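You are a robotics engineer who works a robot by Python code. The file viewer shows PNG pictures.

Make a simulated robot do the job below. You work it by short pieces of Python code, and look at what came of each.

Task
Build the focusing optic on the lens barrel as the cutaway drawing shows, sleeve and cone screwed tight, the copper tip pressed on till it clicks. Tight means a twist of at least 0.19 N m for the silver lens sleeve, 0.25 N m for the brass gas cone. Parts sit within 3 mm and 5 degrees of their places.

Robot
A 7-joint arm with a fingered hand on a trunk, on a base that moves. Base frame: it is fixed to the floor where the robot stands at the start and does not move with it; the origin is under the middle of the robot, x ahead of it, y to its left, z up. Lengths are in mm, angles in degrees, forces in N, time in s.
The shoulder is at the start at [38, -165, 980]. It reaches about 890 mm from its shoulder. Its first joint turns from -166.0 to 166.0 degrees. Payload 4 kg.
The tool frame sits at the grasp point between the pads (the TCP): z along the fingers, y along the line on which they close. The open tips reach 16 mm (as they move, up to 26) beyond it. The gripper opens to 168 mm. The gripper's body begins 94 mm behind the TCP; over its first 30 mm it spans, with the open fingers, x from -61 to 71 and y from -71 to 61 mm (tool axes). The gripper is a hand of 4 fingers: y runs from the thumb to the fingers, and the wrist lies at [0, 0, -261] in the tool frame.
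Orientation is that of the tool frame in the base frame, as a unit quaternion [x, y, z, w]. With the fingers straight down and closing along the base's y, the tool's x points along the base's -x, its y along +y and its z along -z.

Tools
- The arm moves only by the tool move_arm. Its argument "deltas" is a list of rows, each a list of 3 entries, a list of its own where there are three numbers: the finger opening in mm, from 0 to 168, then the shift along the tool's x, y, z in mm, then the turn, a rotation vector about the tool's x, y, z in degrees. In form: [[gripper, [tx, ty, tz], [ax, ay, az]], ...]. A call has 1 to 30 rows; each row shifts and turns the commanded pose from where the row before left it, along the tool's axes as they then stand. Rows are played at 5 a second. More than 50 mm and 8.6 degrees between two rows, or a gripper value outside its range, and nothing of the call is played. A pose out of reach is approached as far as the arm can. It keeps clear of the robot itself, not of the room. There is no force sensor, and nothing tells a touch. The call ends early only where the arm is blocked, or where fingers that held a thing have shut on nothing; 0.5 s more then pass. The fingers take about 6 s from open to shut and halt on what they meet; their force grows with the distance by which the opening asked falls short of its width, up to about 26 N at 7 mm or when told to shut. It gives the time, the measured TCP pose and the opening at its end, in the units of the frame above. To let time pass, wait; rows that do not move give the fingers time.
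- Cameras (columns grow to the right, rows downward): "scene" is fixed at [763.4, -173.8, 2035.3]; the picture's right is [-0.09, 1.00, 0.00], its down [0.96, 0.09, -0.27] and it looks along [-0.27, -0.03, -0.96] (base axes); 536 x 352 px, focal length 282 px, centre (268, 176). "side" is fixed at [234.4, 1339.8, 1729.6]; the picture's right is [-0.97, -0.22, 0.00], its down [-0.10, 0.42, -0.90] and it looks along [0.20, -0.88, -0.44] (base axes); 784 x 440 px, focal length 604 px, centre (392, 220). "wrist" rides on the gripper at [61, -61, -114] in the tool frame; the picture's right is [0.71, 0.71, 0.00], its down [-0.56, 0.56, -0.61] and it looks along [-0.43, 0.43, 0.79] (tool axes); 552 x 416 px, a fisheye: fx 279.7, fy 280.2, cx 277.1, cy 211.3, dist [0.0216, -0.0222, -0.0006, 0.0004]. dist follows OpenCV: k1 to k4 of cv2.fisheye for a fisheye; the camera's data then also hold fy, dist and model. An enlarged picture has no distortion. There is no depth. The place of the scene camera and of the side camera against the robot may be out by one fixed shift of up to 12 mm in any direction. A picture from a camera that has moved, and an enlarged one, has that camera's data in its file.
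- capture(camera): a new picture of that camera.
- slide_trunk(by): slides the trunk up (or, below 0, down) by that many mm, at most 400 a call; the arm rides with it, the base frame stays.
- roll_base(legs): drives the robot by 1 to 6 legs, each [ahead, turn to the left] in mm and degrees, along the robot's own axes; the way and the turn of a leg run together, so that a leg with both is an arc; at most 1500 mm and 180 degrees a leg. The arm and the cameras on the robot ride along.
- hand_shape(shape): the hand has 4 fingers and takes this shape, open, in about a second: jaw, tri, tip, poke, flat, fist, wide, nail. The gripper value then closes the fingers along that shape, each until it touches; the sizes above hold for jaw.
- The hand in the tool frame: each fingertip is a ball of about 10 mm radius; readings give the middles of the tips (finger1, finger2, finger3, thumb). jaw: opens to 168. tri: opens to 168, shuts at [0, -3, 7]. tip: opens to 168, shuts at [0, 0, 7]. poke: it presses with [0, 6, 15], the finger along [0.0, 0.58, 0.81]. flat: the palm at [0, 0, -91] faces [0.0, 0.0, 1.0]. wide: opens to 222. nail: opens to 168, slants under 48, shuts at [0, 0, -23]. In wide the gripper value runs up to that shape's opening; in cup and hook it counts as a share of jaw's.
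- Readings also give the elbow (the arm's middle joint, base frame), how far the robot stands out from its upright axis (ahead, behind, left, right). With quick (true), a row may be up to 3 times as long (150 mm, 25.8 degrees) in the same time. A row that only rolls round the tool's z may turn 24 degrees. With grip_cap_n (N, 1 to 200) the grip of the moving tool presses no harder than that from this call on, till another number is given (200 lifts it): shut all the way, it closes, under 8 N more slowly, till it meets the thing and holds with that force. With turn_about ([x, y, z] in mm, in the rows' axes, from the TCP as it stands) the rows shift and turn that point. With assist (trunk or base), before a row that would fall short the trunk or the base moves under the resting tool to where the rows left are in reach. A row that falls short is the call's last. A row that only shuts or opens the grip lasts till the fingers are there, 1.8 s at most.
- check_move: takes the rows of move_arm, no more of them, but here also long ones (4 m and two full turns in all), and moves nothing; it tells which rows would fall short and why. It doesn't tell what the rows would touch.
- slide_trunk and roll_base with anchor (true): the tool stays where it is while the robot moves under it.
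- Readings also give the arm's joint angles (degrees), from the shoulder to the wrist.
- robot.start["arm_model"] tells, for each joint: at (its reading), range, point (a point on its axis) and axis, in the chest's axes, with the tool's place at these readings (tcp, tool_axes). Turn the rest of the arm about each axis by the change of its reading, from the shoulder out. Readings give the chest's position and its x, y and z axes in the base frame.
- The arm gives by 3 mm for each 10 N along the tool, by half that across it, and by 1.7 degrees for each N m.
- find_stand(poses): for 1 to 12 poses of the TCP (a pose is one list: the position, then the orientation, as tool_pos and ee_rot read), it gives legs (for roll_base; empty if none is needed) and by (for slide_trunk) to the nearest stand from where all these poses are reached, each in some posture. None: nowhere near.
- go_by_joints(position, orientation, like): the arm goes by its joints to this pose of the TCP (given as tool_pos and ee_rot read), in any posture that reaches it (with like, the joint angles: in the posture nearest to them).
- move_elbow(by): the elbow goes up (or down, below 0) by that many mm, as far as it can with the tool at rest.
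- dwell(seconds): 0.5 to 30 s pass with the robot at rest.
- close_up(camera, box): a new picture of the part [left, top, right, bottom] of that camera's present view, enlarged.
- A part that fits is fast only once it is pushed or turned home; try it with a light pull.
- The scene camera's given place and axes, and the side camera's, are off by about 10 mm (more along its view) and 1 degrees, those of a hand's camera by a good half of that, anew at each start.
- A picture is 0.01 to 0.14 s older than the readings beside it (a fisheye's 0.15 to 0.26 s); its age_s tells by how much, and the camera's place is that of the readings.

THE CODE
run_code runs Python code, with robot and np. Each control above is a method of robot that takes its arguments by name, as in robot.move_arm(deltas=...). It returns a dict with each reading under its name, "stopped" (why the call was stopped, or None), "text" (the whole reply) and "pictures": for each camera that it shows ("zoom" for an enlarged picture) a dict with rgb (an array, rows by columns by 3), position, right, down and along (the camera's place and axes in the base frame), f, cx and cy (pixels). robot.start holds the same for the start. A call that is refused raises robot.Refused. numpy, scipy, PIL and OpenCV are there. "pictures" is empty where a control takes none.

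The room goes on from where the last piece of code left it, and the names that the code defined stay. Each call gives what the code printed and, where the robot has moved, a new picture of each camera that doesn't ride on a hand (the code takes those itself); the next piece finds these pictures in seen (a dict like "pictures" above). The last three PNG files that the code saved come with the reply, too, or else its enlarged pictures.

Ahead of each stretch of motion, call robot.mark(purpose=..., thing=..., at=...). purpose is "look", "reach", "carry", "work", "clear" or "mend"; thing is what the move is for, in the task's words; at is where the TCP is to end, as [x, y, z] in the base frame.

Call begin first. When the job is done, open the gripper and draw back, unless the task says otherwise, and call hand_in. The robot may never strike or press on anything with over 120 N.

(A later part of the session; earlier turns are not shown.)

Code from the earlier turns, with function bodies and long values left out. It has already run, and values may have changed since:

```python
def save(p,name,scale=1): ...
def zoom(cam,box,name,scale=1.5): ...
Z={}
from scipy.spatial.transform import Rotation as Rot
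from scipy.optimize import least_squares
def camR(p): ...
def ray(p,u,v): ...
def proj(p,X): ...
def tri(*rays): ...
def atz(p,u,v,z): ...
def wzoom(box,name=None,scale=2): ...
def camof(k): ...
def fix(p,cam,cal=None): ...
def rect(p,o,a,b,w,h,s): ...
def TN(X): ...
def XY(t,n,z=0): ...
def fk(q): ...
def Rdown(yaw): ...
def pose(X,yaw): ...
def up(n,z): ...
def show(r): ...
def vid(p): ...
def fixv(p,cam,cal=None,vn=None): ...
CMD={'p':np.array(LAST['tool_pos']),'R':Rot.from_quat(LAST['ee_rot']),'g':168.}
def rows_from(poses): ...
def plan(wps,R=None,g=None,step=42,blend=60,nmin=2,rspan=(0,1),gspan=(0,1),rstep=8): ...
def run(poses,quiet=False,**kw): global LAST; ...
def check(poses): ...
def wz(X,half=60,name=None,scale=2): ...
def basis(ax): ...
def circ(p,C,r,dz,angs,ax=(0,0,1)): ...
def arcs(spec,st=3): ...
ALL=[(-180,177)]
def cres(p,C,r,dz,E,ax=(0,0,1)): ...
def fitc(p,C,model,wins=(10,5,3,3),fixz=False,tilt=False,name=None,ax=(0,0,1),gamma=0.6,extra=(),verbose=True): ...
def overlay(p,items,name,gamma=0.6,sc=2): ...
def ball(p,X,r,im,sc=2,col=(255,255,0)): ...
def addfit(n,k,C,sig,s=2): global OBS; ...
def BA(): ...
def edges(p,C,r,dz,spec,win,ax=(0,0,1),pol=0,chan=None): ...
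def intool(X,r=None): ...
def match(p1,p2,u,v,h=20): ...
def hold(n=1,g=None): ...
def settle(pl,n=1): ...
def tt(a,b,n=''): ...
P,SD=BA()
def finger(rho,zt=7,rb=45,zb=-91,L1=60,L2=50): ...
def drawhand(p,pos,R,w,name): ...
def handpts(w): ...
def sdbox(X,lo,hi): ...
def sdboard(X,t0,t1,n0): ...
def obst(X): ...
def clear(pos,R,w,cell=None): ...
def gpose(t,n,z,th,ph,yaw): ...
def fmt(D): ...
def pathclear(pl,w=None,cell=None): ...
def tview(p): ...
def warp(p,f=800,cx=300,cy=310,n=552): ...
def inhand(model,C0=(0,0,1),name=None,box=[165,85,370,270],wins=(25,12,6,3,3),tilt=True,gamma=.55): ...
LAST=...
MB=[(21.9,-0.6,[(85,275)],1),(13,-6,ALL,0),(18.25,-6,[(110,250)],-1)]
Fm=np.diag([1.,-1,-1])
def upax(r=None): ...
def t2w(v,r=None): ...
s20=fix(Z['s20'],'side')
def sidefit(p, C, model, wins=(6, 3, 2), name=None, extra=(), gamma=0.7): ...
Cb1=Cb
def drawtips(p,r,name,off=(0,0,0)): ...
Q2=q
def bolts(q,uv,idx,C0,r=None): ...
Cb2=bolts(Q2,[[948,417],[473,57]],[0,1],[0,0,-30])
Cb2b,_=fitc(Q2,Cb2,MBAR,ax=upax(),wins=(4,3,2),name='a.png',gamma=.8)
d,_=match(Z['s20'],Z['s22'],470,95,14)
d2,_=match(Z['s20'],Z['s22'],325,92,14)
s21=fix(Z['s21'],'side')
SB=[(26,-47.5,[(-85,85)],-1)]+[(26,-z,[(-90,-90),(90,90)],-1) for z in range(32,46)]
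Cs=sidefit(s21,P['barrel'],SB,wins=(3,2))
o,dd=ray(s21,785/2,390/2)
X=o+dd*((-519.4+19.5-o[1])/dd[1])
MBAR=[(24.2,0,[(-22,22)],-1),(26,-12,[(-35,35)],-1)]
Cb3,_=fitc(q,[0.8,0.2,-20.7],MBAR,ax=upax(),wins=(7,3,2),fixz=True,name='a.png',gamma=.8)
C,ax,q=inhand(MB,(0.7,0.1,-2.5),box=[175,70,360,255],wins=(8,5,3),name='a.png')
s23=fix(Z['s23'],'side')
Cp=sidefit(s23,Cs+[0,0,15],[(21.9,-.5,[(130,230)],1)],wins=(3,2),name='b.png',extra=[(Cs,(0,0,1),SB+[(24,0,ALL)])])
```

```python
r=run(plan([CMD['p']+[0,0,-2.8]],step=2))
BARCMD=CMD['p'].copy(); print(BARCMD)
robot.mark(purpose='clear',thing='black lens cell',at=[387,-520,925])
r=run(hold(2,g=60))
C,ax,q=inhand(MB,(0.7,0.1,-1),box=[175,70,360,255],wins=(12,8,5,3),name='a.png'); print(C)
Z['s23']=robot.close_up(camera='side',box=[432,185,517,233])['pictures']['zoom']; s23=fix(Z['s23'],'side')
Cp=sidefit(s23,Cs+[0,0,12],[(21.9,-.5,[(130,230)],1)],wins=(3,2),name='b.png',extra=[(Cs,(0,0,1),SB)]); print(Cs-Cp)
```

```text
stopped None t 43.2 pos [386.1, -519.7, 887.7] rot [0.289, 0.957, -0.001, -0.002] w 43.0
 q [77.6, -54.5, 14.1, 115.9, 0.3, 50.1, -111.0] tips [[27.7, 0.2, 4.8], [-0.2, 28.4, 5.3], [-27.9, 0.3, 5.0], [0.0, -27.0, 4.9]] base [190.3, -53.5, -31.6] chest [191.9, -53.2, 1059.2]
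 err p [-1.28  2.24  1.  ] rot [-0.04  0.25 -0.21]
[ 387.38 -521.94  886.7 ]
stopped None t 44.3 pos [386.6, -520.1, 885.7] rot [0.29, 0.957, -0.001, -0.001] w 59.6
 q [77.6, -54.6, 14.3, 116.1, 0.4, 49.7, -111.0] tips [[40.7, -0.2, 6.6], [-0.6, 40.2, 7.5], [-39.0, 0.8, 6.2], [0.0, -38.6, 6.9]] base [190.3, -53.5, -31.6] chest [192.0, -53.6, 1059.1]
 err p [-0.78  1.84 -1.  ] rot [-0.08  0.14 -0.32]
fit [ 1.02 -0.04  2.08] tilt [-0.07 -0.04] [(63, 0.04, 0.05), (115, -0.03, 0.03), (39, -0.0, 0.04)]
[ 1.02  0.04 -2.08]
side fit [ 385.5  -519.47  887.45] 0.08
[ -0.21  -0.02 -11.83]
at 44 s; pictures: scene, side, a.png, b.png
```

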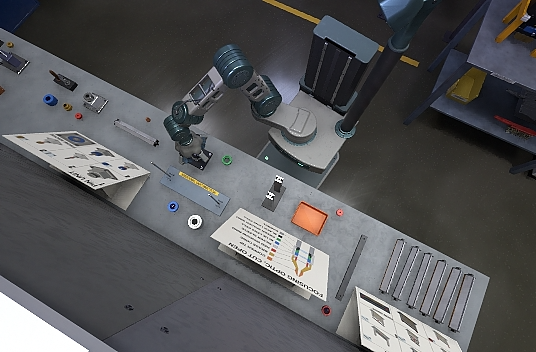

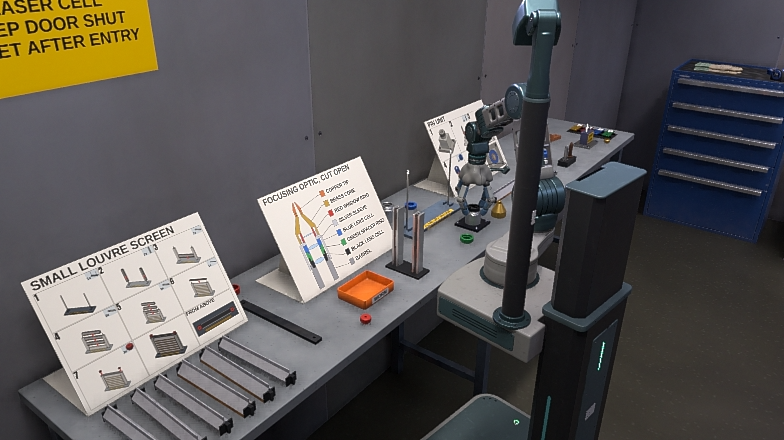

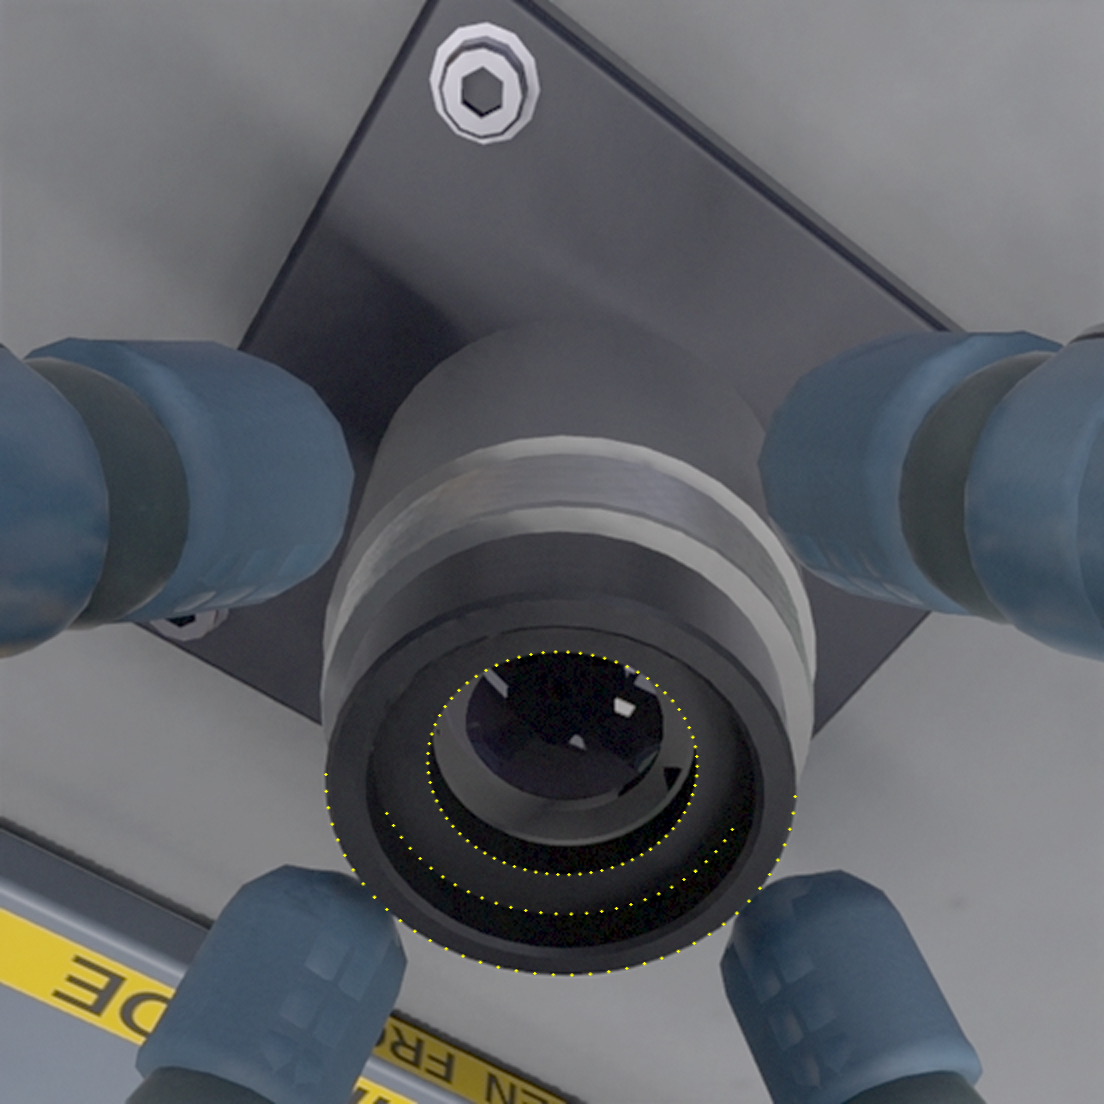

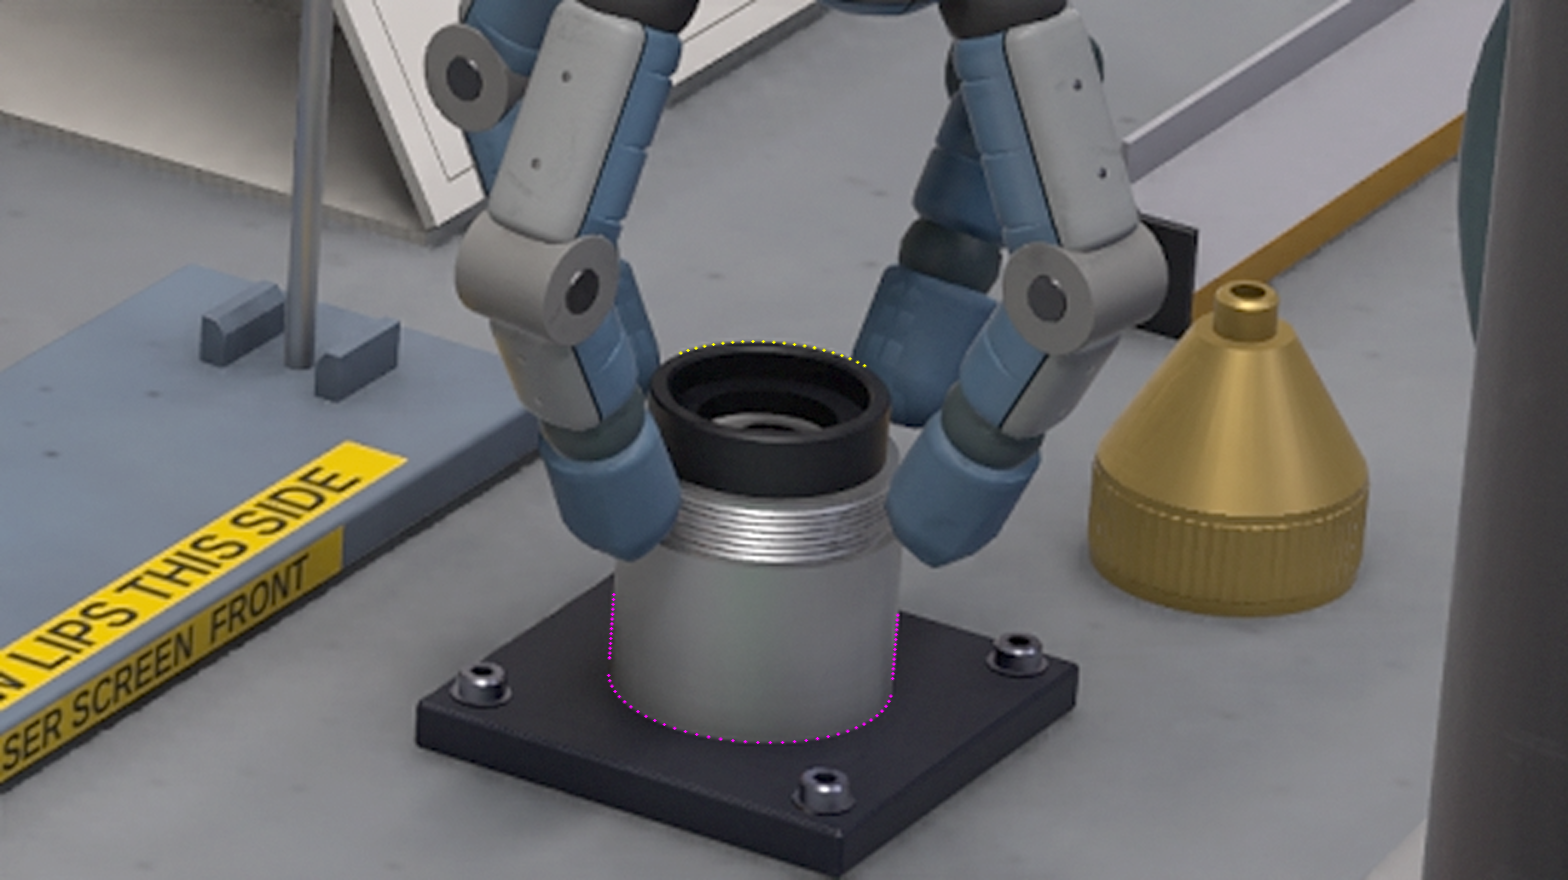

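```python
QREF=q
robot.mark(purpose='reach',thing='green spacer ring',at=[390,-393,838])
G=np.array([391.2,-394.0,838.3])
pl=plan([CMD['p']+[0,0,50],np.r_[G[:2],930],G+[0,0,24]],g=62,blend=35,step=28); pathclear(pl)
r=run(settle(pl))
MG=[(21.9,-0.6,[(85,275)],1,[1,-1.2,0.5]),(21.9,-11.7,[(-60,60)],1,[1,-1.5,0.5]),(16.25,-6,[(125,235)],-1),(13,-6,[(110,250)],1)]
C,ax,q=inhand(MG,(0.7,0,25.5),box=[175,70,360,255],wins=(12,8,5,3),name='a.png',gamma=.8); print(C)
```

```text
{'table': 27.5, 'plate': 170.2, 'post2': 176.9, 'post1': 167.6, 'tray': 298.3, 'board': 174.6, 'louvre': 678.3, 'wall': 288.5, 'rod1': 126.4, 'rod2': 67.1}
stopped None t 46.9 pos [389.4, -392.6, 860.1] rot [0.289, 0.957, -0.002, -0.001] w 61.2
 q [77.1, -72.0, 1.4, 139.8, 0.3, 38.9, -93.1] tips [[41.6, -0.2, 6.1], [-0.6, 40.2, 7.5], [-41.4, 0.2, 5.3], [0.2, -39.7, 6.7]] base [190.3, -53.5, -31.6] chest [192.0, -53.5, 1059.7]
 err p [-1.8  1.4 -2.2] rot [-0.19  0.18 -0.21]
fit [  0.89   0.31 -23.12] tilt [0.6  0.13] [(64, 0.0, 0.02), (41, -0.0, 0.02), (31, 0.01, 0.03), (47, -0.01, 0.02)]
[ 0.89 -0.31 23.12]
at 47 s; pictures: scene, side, a.png
```

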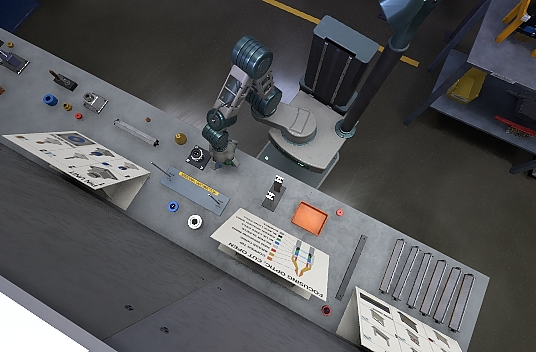

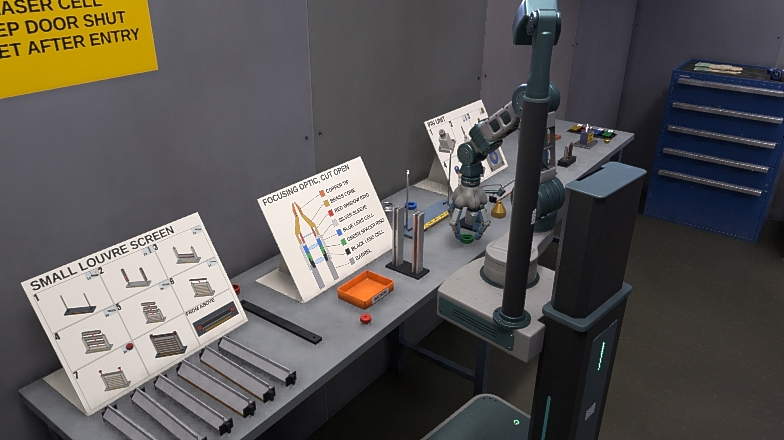

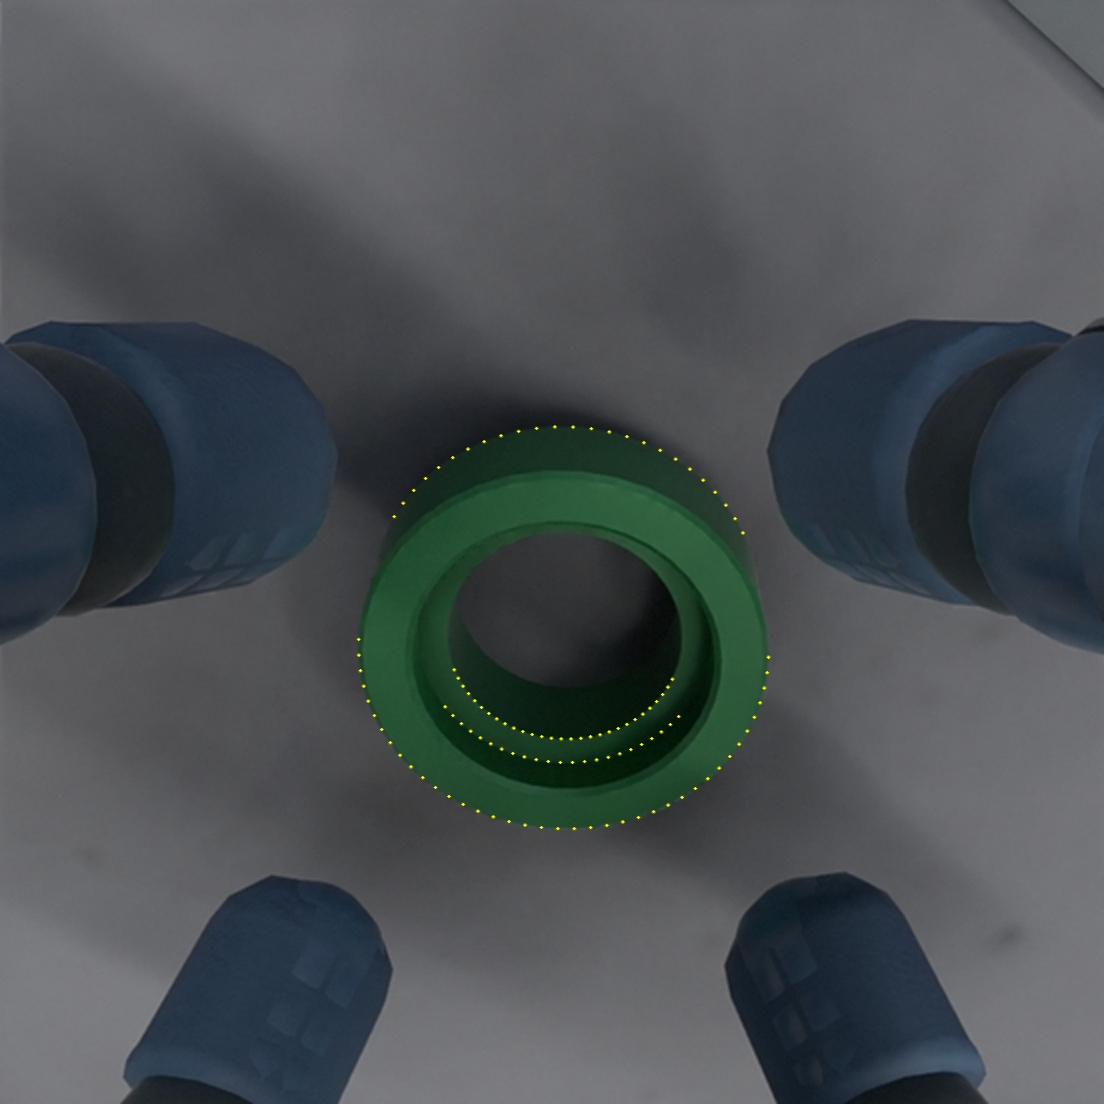

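```python
r=run(plan([CMD['p']+[-0.2,0,-20.8]],g=54,step=10))
C,ax,q=inhand(MG,(0.7,0,2),box=[175,70,360,255],wins=(12,8,5,3),gamma=.8); print(C)
assert 0.3<C[2]<3.2
r=run(hold(2,g=33))
MGH=[(21.9,-0.6,[(85,275)],1,[1,-1.2,0.5]),(21.9,-11.7,[(-25,25)],1,[1,-1.5,0.5]),(16.25,-6,[(125,235)],-1),(13,-6,[(110,250)],1)]
C,ax,q=inhand(MGH,C,box=[175,70,360,255],wins=(12,8,5,3),name='a.png',gamma=.8); print(C)
```

```text
stopped None t 48.0 pos [389.7, -391.8, 840.8] rot [0.289, 0.957, -0.002, -0.001] w 53.0
 q [81.2, -76.7, 7.1, 138.0, 0.3, 35.0, -92.5] tips [[35.6, 0.2, 6.8], [-0.2, 35.2, 6.9], [-37.3, -0.2, 7.1], [0.3, -37.0, 6.4]] base [190.3, -53.5, -31.6] chest [191.8, -53.5, 1058.9]
 err p [-1.3  2.2 -0.7] rot [-0.19  0.18 -0.21]
fit [ 1.01  0.19 -2.73] tilt [0.4  0.15] [(64, 0.01, 0.03), (39, -0.0, 0.03), (32, 0.0, 0.05), (47, -0.02, 0.02)]
[ 1.01 -0.19  2.73]
stopped None t 49.1 pos [389.8, -392.0, 840.8] rot [0.289, 0.957, -0.001, 0.0] w 42.9
 q [81.2, -76.7, 7.1, 138.0, 0.3, 35.0, -92.4] tips [[28.0, -0.1, 4.9], [-0.3, 28.0, 5.3], [-28.0, 0.2, 5.8], [-0.5, -26.2, 5.7]] base [190.3, -53.5, -31.6] chest [192.0, -53.5, 1058.9]
 err p [-1.2  2.  -0.7] rot [-0.11  0.03 -0.21]
fit [ 1.24  0.56 -1.55] tilt [ 0.6  -0.85] [(51, 0.0, 0.02), (17, -0.0, 0.03), (29, 0.02, 0.03), (47, -0.01, 0.02)]
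[ 1.24 -0.56  1.55]
at 49 s; pictures: scene, side, a.png
```

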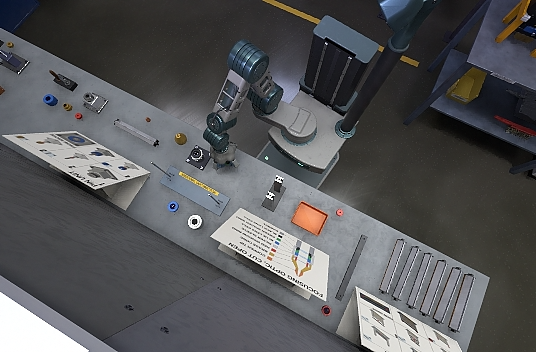

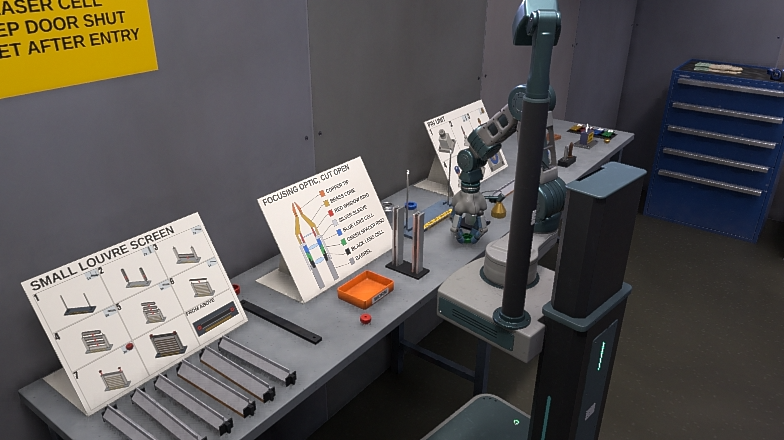

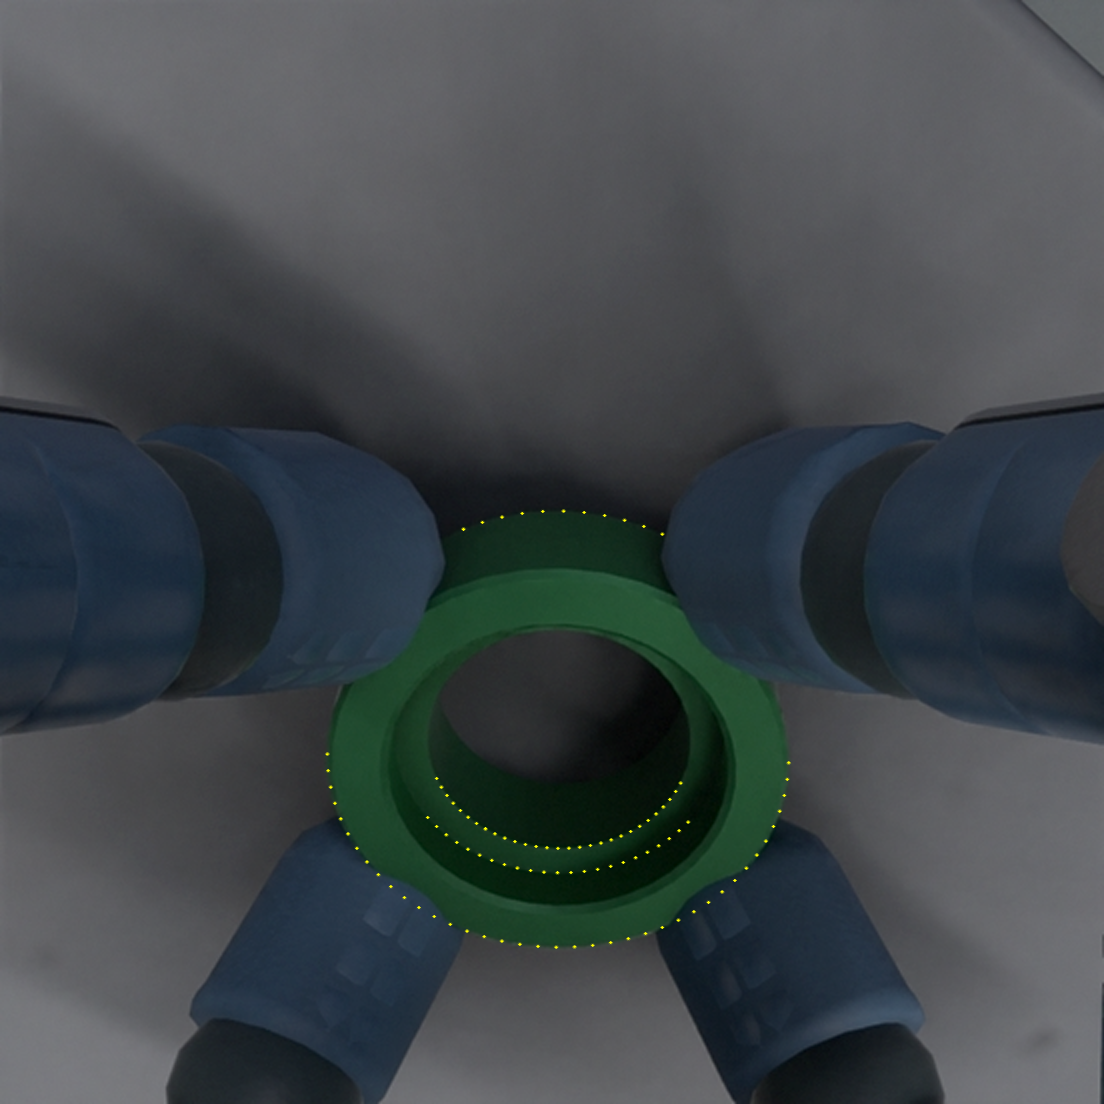

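```python
robot.mark(purpose='carry',thing='green spacer ring',at=[387,-520,901])
r=run(plan([CMD['p']+[0,0,16]],step=8),quiet=True)
C1,ax,q=inhand(MGH,C,box=[175,70,360,255],wins=(8,5,3),gamma=.8); print(C1)
assert C1[2]<C[2]+0.7
def target(Cp,ztop):
    d=CMD['R'].apply(np.array([Cp[0]-1.02,Cp[1]-0.04,0]))
    return np.array([BARCMD[0]-d[0],BARCMD[1]-d[1],ztop+Cp[2]])
tg=target(C1,900.8); print(tg)
pl=plan([np.r_[CMD['p'][:2],945],np.r_[tg[:2],950],tg+[0,0,10]],blend=35,step=25)
r=run(settle(pl))
C,ax,q=inhand(MGH,C1,box=[175,70,360,255],wins=(8,5,3),gamma=.8); print(C)
SBOX=[432,180,517,228]
def sview(box=None):
    return fix(robot.close_up(camera='side',box=box or SBOX)['pictures']['zoom'],'side')
s=sview()
Cp=sidefit(s,Cs+[0,0,34],[(21.9,-.5,[(135,225)],1,[1,-1.2,.5]),(17.8,-16.8,[(-35,35)],1,[1,-1.5,.5])],wins=(6,3,2),name='b.png',extra=[(Cs,(0,0,1),SB)]); print(Cs-Cp)
zb=-C[2]-(Cp[2]-Cs[2])
Cb3,_=fitc(q,[1,0.2,zb],MBAR,ax=upax(),wins=(7,3,2),fixz=True,name='a.png',gamma=.7); print(t2w(Cb3-Fm@C))
Cref,_=fitc(QREF,[1,0,2.08-11.83],MBAR,ax=upax(),wins=(7,3,2),fixz=True); print('ref',t2w(Cref-np.array([1.02,-.04,2.08])))
```

```text
err p [-1.  -0.2  0.7] rot [-0.22  0.07 -0.21]
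fit [ 1.19  0.55 -1.55] tilt [ 0.42 -0.8 ] [(51, 0.01, 0.02), (17, -0.0, 0.03), (27, 0.01, 0.03), (47, -0.02, 0.02)]
[ 1.19 -0.55  1.55]
[ 387.85 -521.55  902.35]
stopped None t 53.1 pos [387.3, -518.4, 911.6] rot [0.289, 0.957, -0.002, -0.002] w 42.9
 q [80.3, -58.2, 12.5, 112.5, 0.4, 55.0, -110.2] tips [[28.0, -0.1, 4.9], [-0.3, 28.0, 5.3], [-28.0, 0.2, 5.8], [-0.4, -27.6, 4.4]] base [190.3, -53.5, -31.6] chest [192.0, -53.6, 1058.9]
 err p [-0.55  3.15 -0.75] rot [-0.15  0.29 -0.21]
fit [ 1.26  0.67 -1.59] tilt [ 0.79 -0.47] [(52, 0.0, 0.03), (17, 0.0, 0.02), (33, 0.0, 0.03), (47, -0.01, 0.01)]
[ 1.26 -0.67  1.59]
side fit [ 386.42 -519.4   908.79] 0.66
[ -1.13  -0.09 -33.18]
fit [  1.63   1.03 -34.76] tilt [0.15 0.29] [(15, -0.03, 0.03), (24, 0.01, 0.02)]
[ -0.67  -0.18 -33.17]
fit [ 1.42 -0.1  -9.75] tilt [0.15 0.29] [(15, -0.03, 0.03), (24, 0.01, 0.01)]
ref [ -0.36   0.24 -11.83]
at 53 s; pictures: scene, side, b.png, a.png
```

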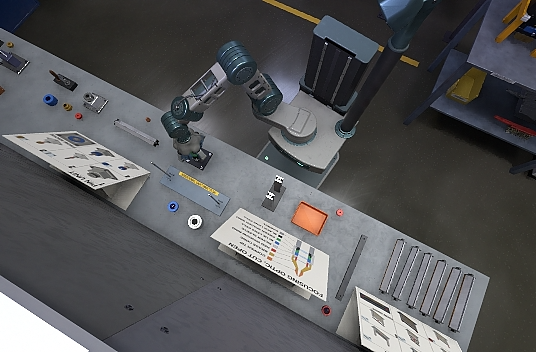

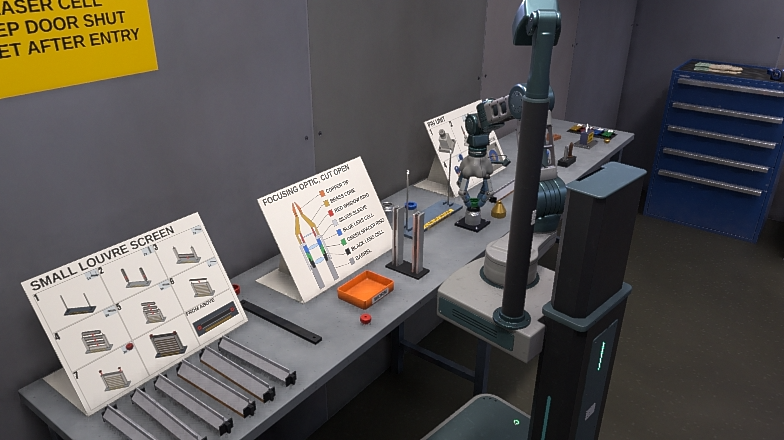

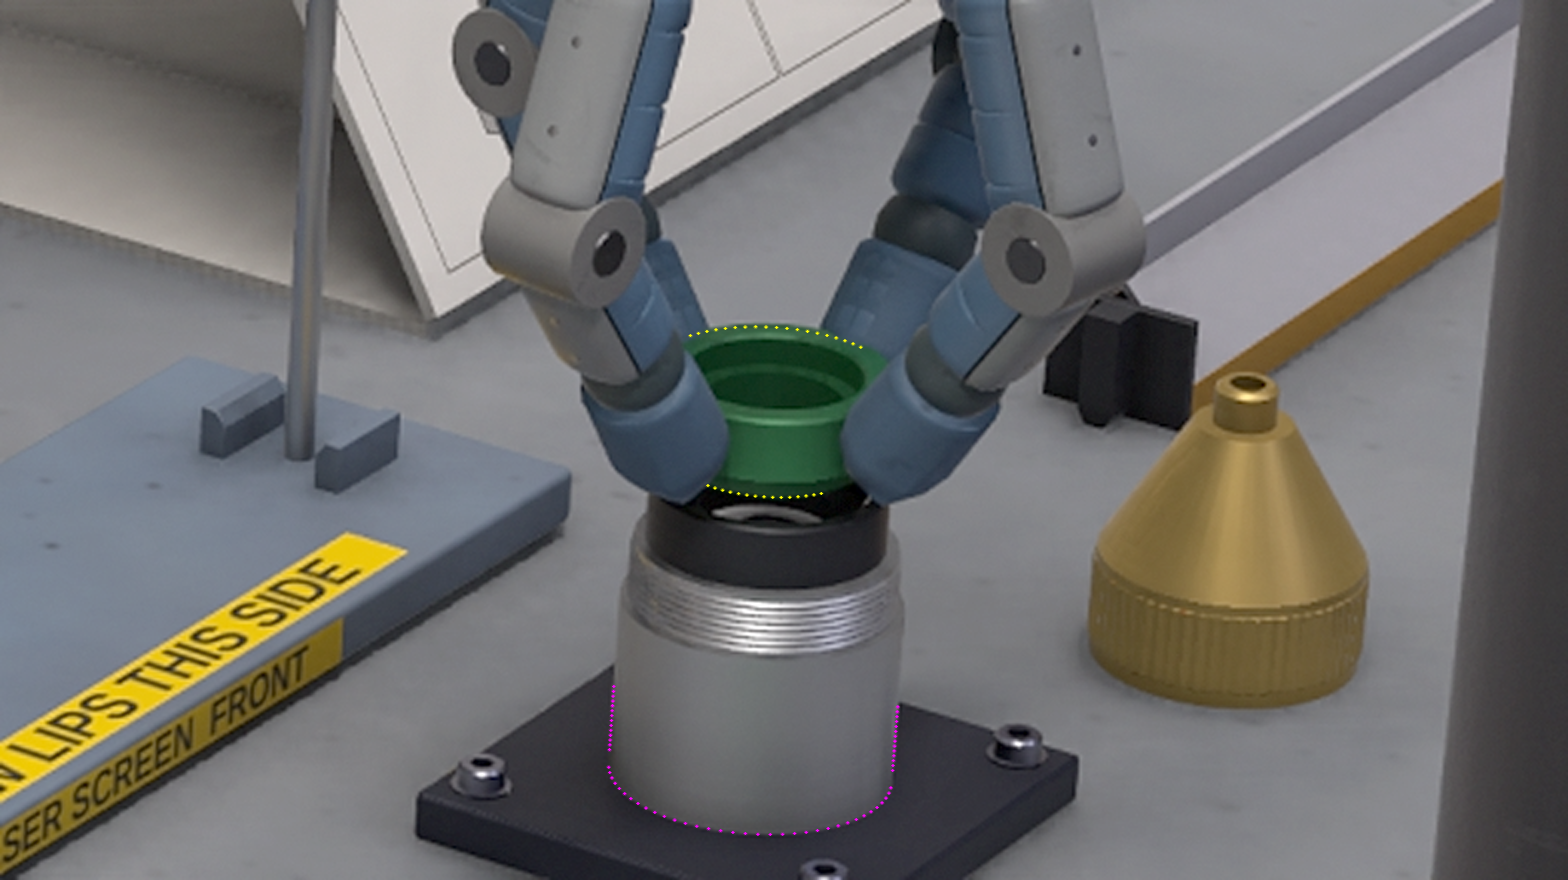

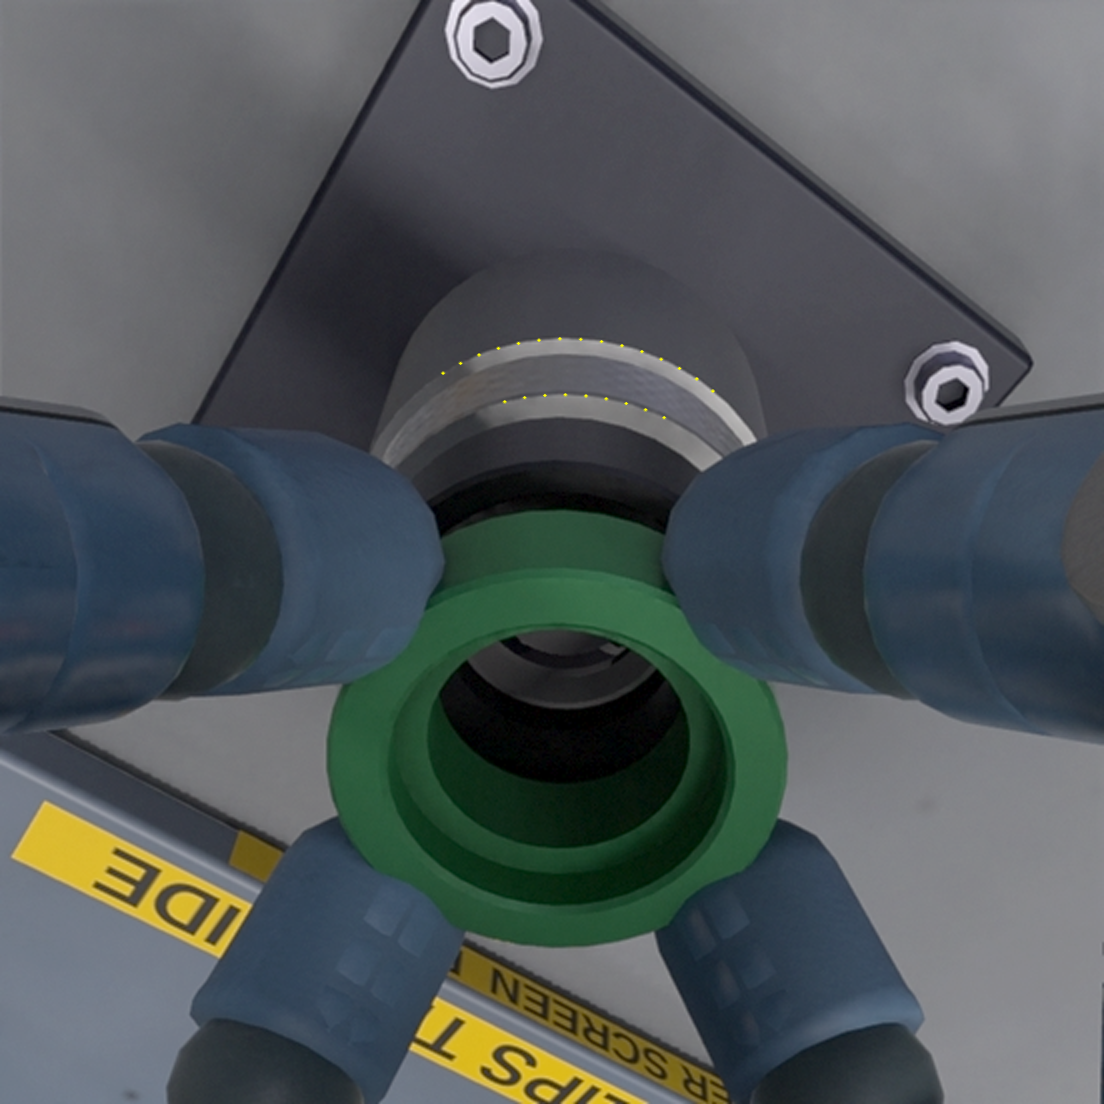

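```python
r=run(settle(plan([CMD['p']+[-0.5,-0.3,-2],CMD['p']+[-0.5,-0.3,-9.8]],step=3,blend=1)))
C,ax,q=inhand(MGH,C,box=[175,70,360,255],wins=(8,5,3),gamma=.8,name='a.png'); print(C)
s=sview()
Cp=sidefit(s,Cs+[0,0,24],[(21.9,-.5,[(135,225)],1,[0,-1,1])],wins=(4,3,2),name='b.png',extra=[(Cs,(0,0,1),SB)]); print(Cs-Cp)
```

```text
stopped None t 55.1 pos [386.6, -520.1, 905.9] rot [0.29, 0.957, -0.004, 0.0] w 43.3
 q [83.7, -62.2, 14.8, 110.7, 0.5, 54.1, -109.6] tips [[27.6, 0.2, 6.4], [-0.3, 28.0, 5.3], [-26.5, 1.3, 5.0], [-0.2, -27.4, 5.8]] base [190.3, -53.5, -31.6] chest [191.9, -53.5, 1060.6]
 err p [-0.75  1.75  3.35] rot [-0.44  0.13 -0.32]
fit [ 1.59  0.56 -1.  ] tilt [ 2.26 -1.19] [(53, -0.0, 0.03), (17, -0.0, 0.02), (30, 0.0, 0.04), (47, -0.0, 0.02)]
[ 1.59 -0.56  1.  ]
Traceback (most recent call last):
  File "code51", line 5, in <module>
    Cp=sidefit(s,Cs+[0,0,24],[(21.9,-.5,[(135,225)],1,[0,-1,1])],wins=(4,3,2),name='b.png',extra=[(Cs,(0,0,1),SB)]); print(Cs-Cp)
  File "code42", line 15, in sidefit
    s=least_squares(f,[0,0],loss='cauchy',f_scale=0.15*w); C=C+lat*s.x[0]+[0,0,s.x[1]]
  File "code42", line 14, in f
    return np.concatenate(out)
           ~~~~~~~~~~~~~~^^^^^
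ValueError: need at least one array to concatenate
at 55 s; pictures: scene, side, a.png
```

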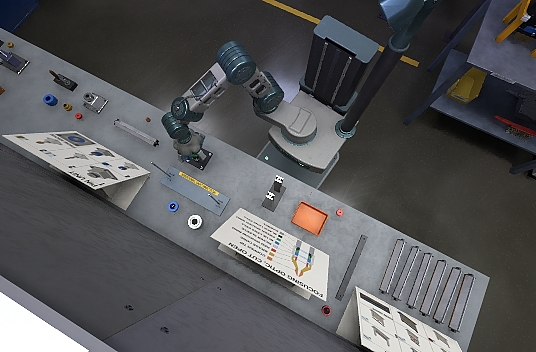

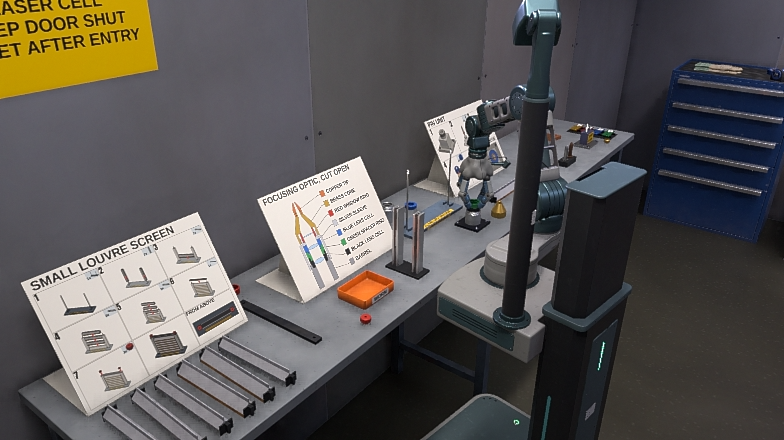

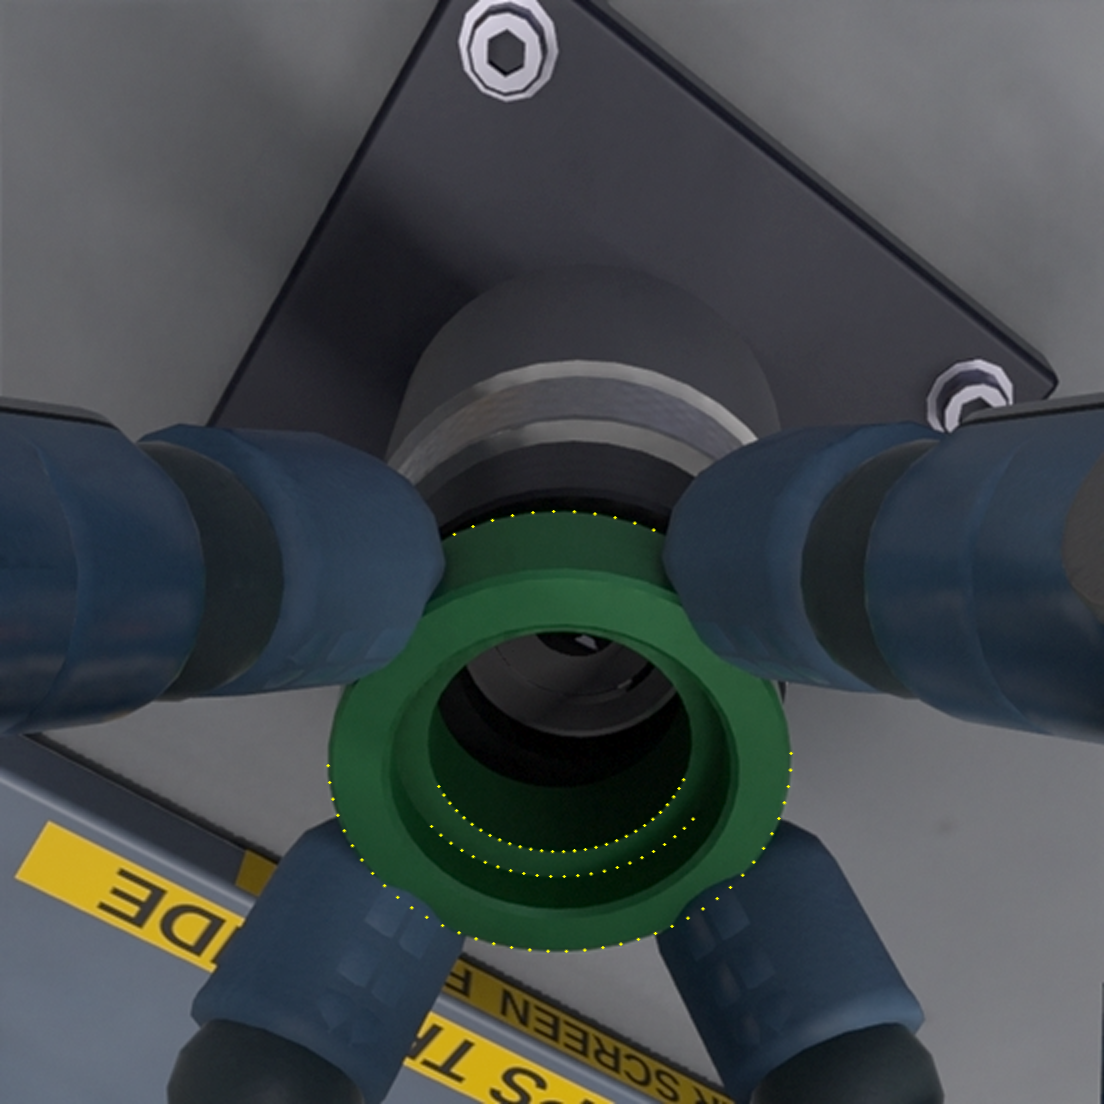

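```python
Cp=sidefit(s,Cs+[0,0,28.5],[(21.9,-.5,[(135,225)],1,[0,-1,1])],wins=(6,3,2),name='b.png',extra=[(Cs,(0,0,1),SB)]); print(Cs-Cp)
zb=-C[2]-(Cp[2]-Cs[2])+0.7
Cb3,_=fitc(q,[2.5,-0.5,zb],MBAR,ax=upax(),wins=(7,3,2),fixz=True,name='a.png',gamma=.6); print(t2w(Cb3-Fm@C))
bolts(q,[[980,417],[507,52]],[0,1],[0,0,-30]);
```

```text
side fit [ 385.64 -519.46  905.59] 0.15
[ -0.35  -0.03 -29.97]
fit [  2.24  -0.77 -30.27] tilt [-0.13  0.44] [(15, -0.05, 0.05), (24, 0.03, 0.03)]
[  0.13   1.24 -29.29]
bolts [  2.88  -0.54 -27.64] [ 0.39 -0.5  -0.34  0.44]
at 55 s; pictures: b.png, a.png
```

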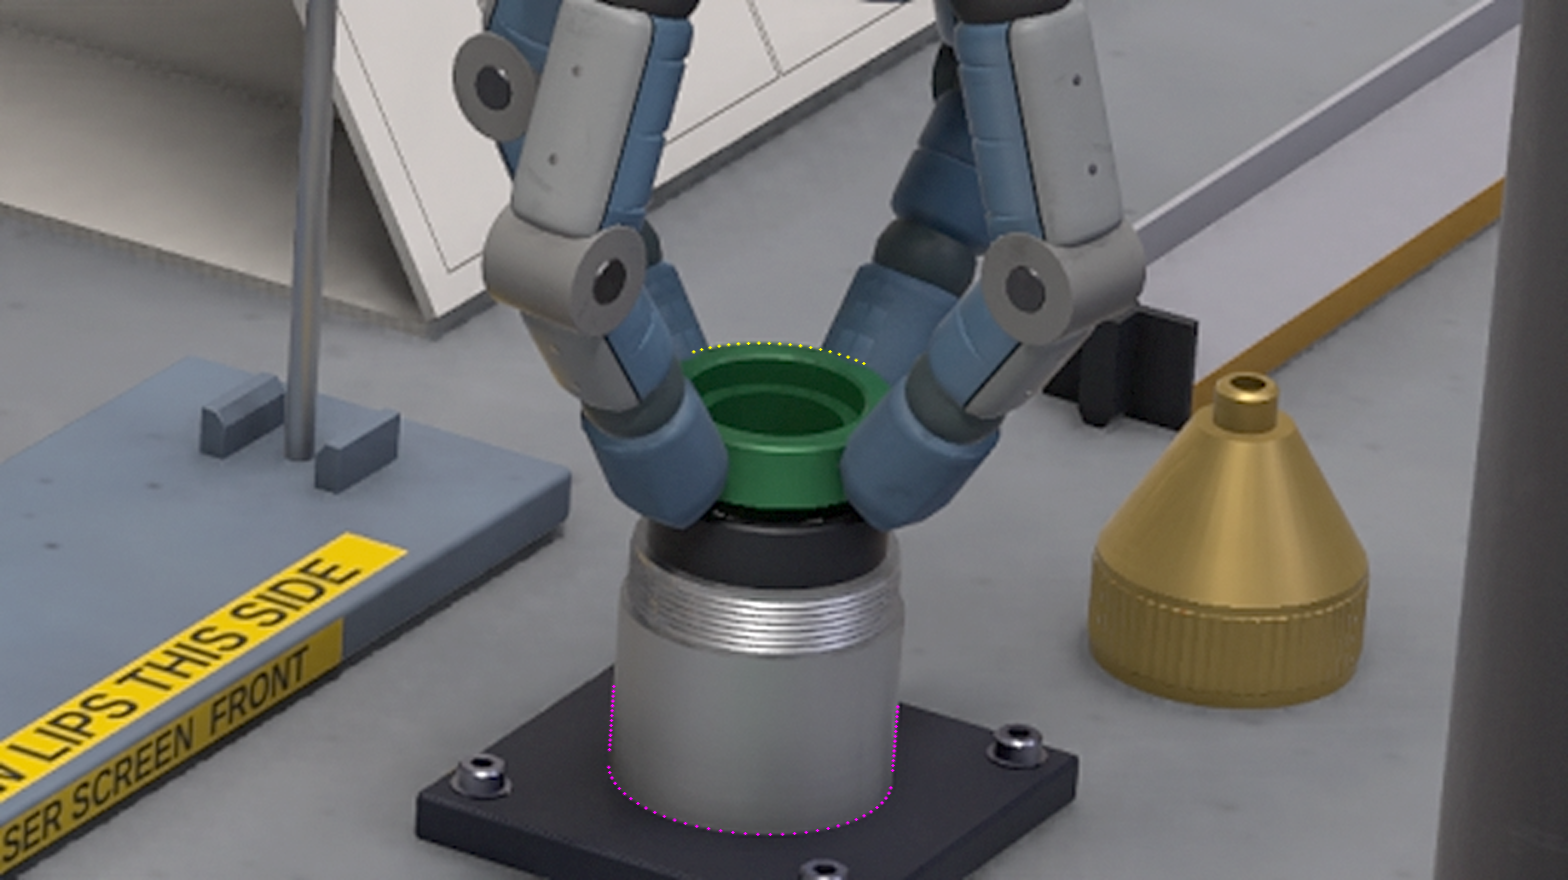

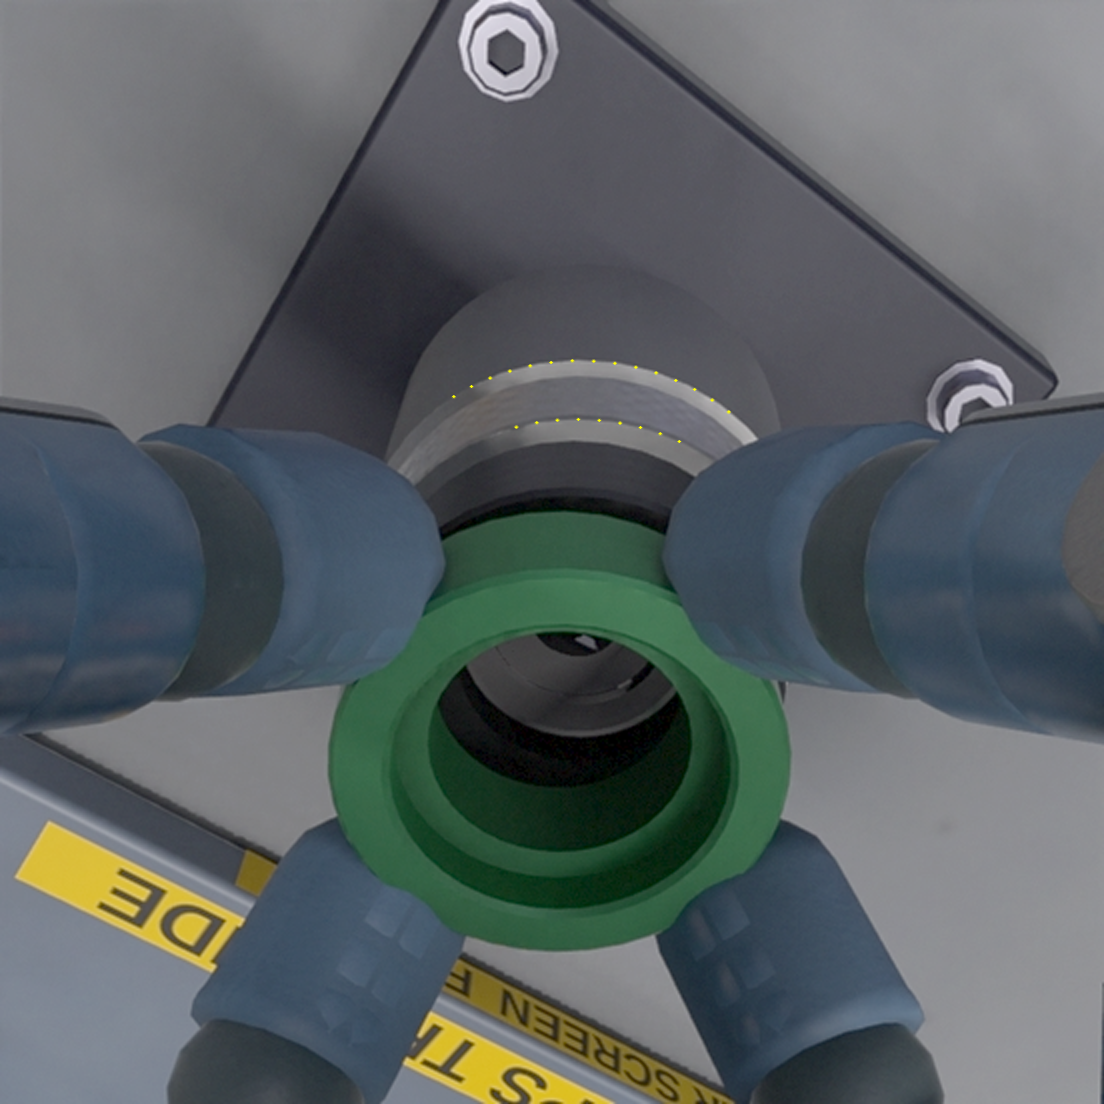

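```python
r=run(settle(plan([CMD['p']+[0.1,1.7,3.0]],step=2)))
def measure(model,C0,smodel,h,names=('a.png','b.png'),box=[175,70,360,255]):
    C,ax,q=inhand(model,C0,box=box,wins=(8,5,3),gamma=.8)
    s=sview(); Cp=sidefit(s,Cs+[0,0,h],smodel,wins=(9,4,2),name=names[1],extra=[(Cs,(0,0,1),SB)])
    zb=-C[2]-(Cp[2]-Cs[2])+0.5
    Cb3,_=fitc(q,[1.3,0.3,zb],MBAR,ax=upax(),wins=(7,3,2),fixz=True,name=names[0],gamma=.65,extra=[(Fm@C,ax,model)])
    print('part',C,'tilt(world)',np.degrees(t2w(ax/np.linalg.norm(ax))[:2]),'| side',Cs-Cp,'| wrist',t2w(Cb3-Fm@C)-[-0.36,0.24,0])
    return C,ax,q
SG=[(21.9,-.5,[(135,225)],1,[0,-1,1])]
C,ax,q=measure(MGH,C,SG,28)
```

```text
stopped None t 56.2 pos [386.7, -519.6, 905.9] rot [0.289, 0.957, -0.002, -0.002] w 42.9
 q [83.6, -62.3, 14.6, 111.1, 0.4, 54.4, -109.4] tips [[27.6, 0.2, 6.4], [-0.3, 28.0, 5.3], [-27.8, 0.5, 6.0], [-0.5, -27.9, 5.1]] base [190.3, -53.5, -31.6] chest [191.9, -53.8, 1060.2]
 err p [-0.75  0.55  0.35] rot [-0.15  0.29 -0.21]
fit [ 1.36  0.69 -1.54] tilt [ 1.04 -0.43] [(52, 0.0, 0.03), (17, -0.0, 0.02), (32, 0.01, 0.03), (47, -0.01, 0.02)]
side fit [ 385.16 -519.5   903.35] 0.14
fit [  0.72   1.36 -28.78] tilt [0.15 0.29] [(15, -0.02, 0.02), (24, 0.01, 0.02)]
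part [ 1.36 -0.69  1.54] tilt(world) [-0.35  1.09] | side [  0.13   0.01 -27.73] | wrist [  0.39  -1.23 -27.23]
at 56 s; pictures: scene, side, b.png, a.png
```

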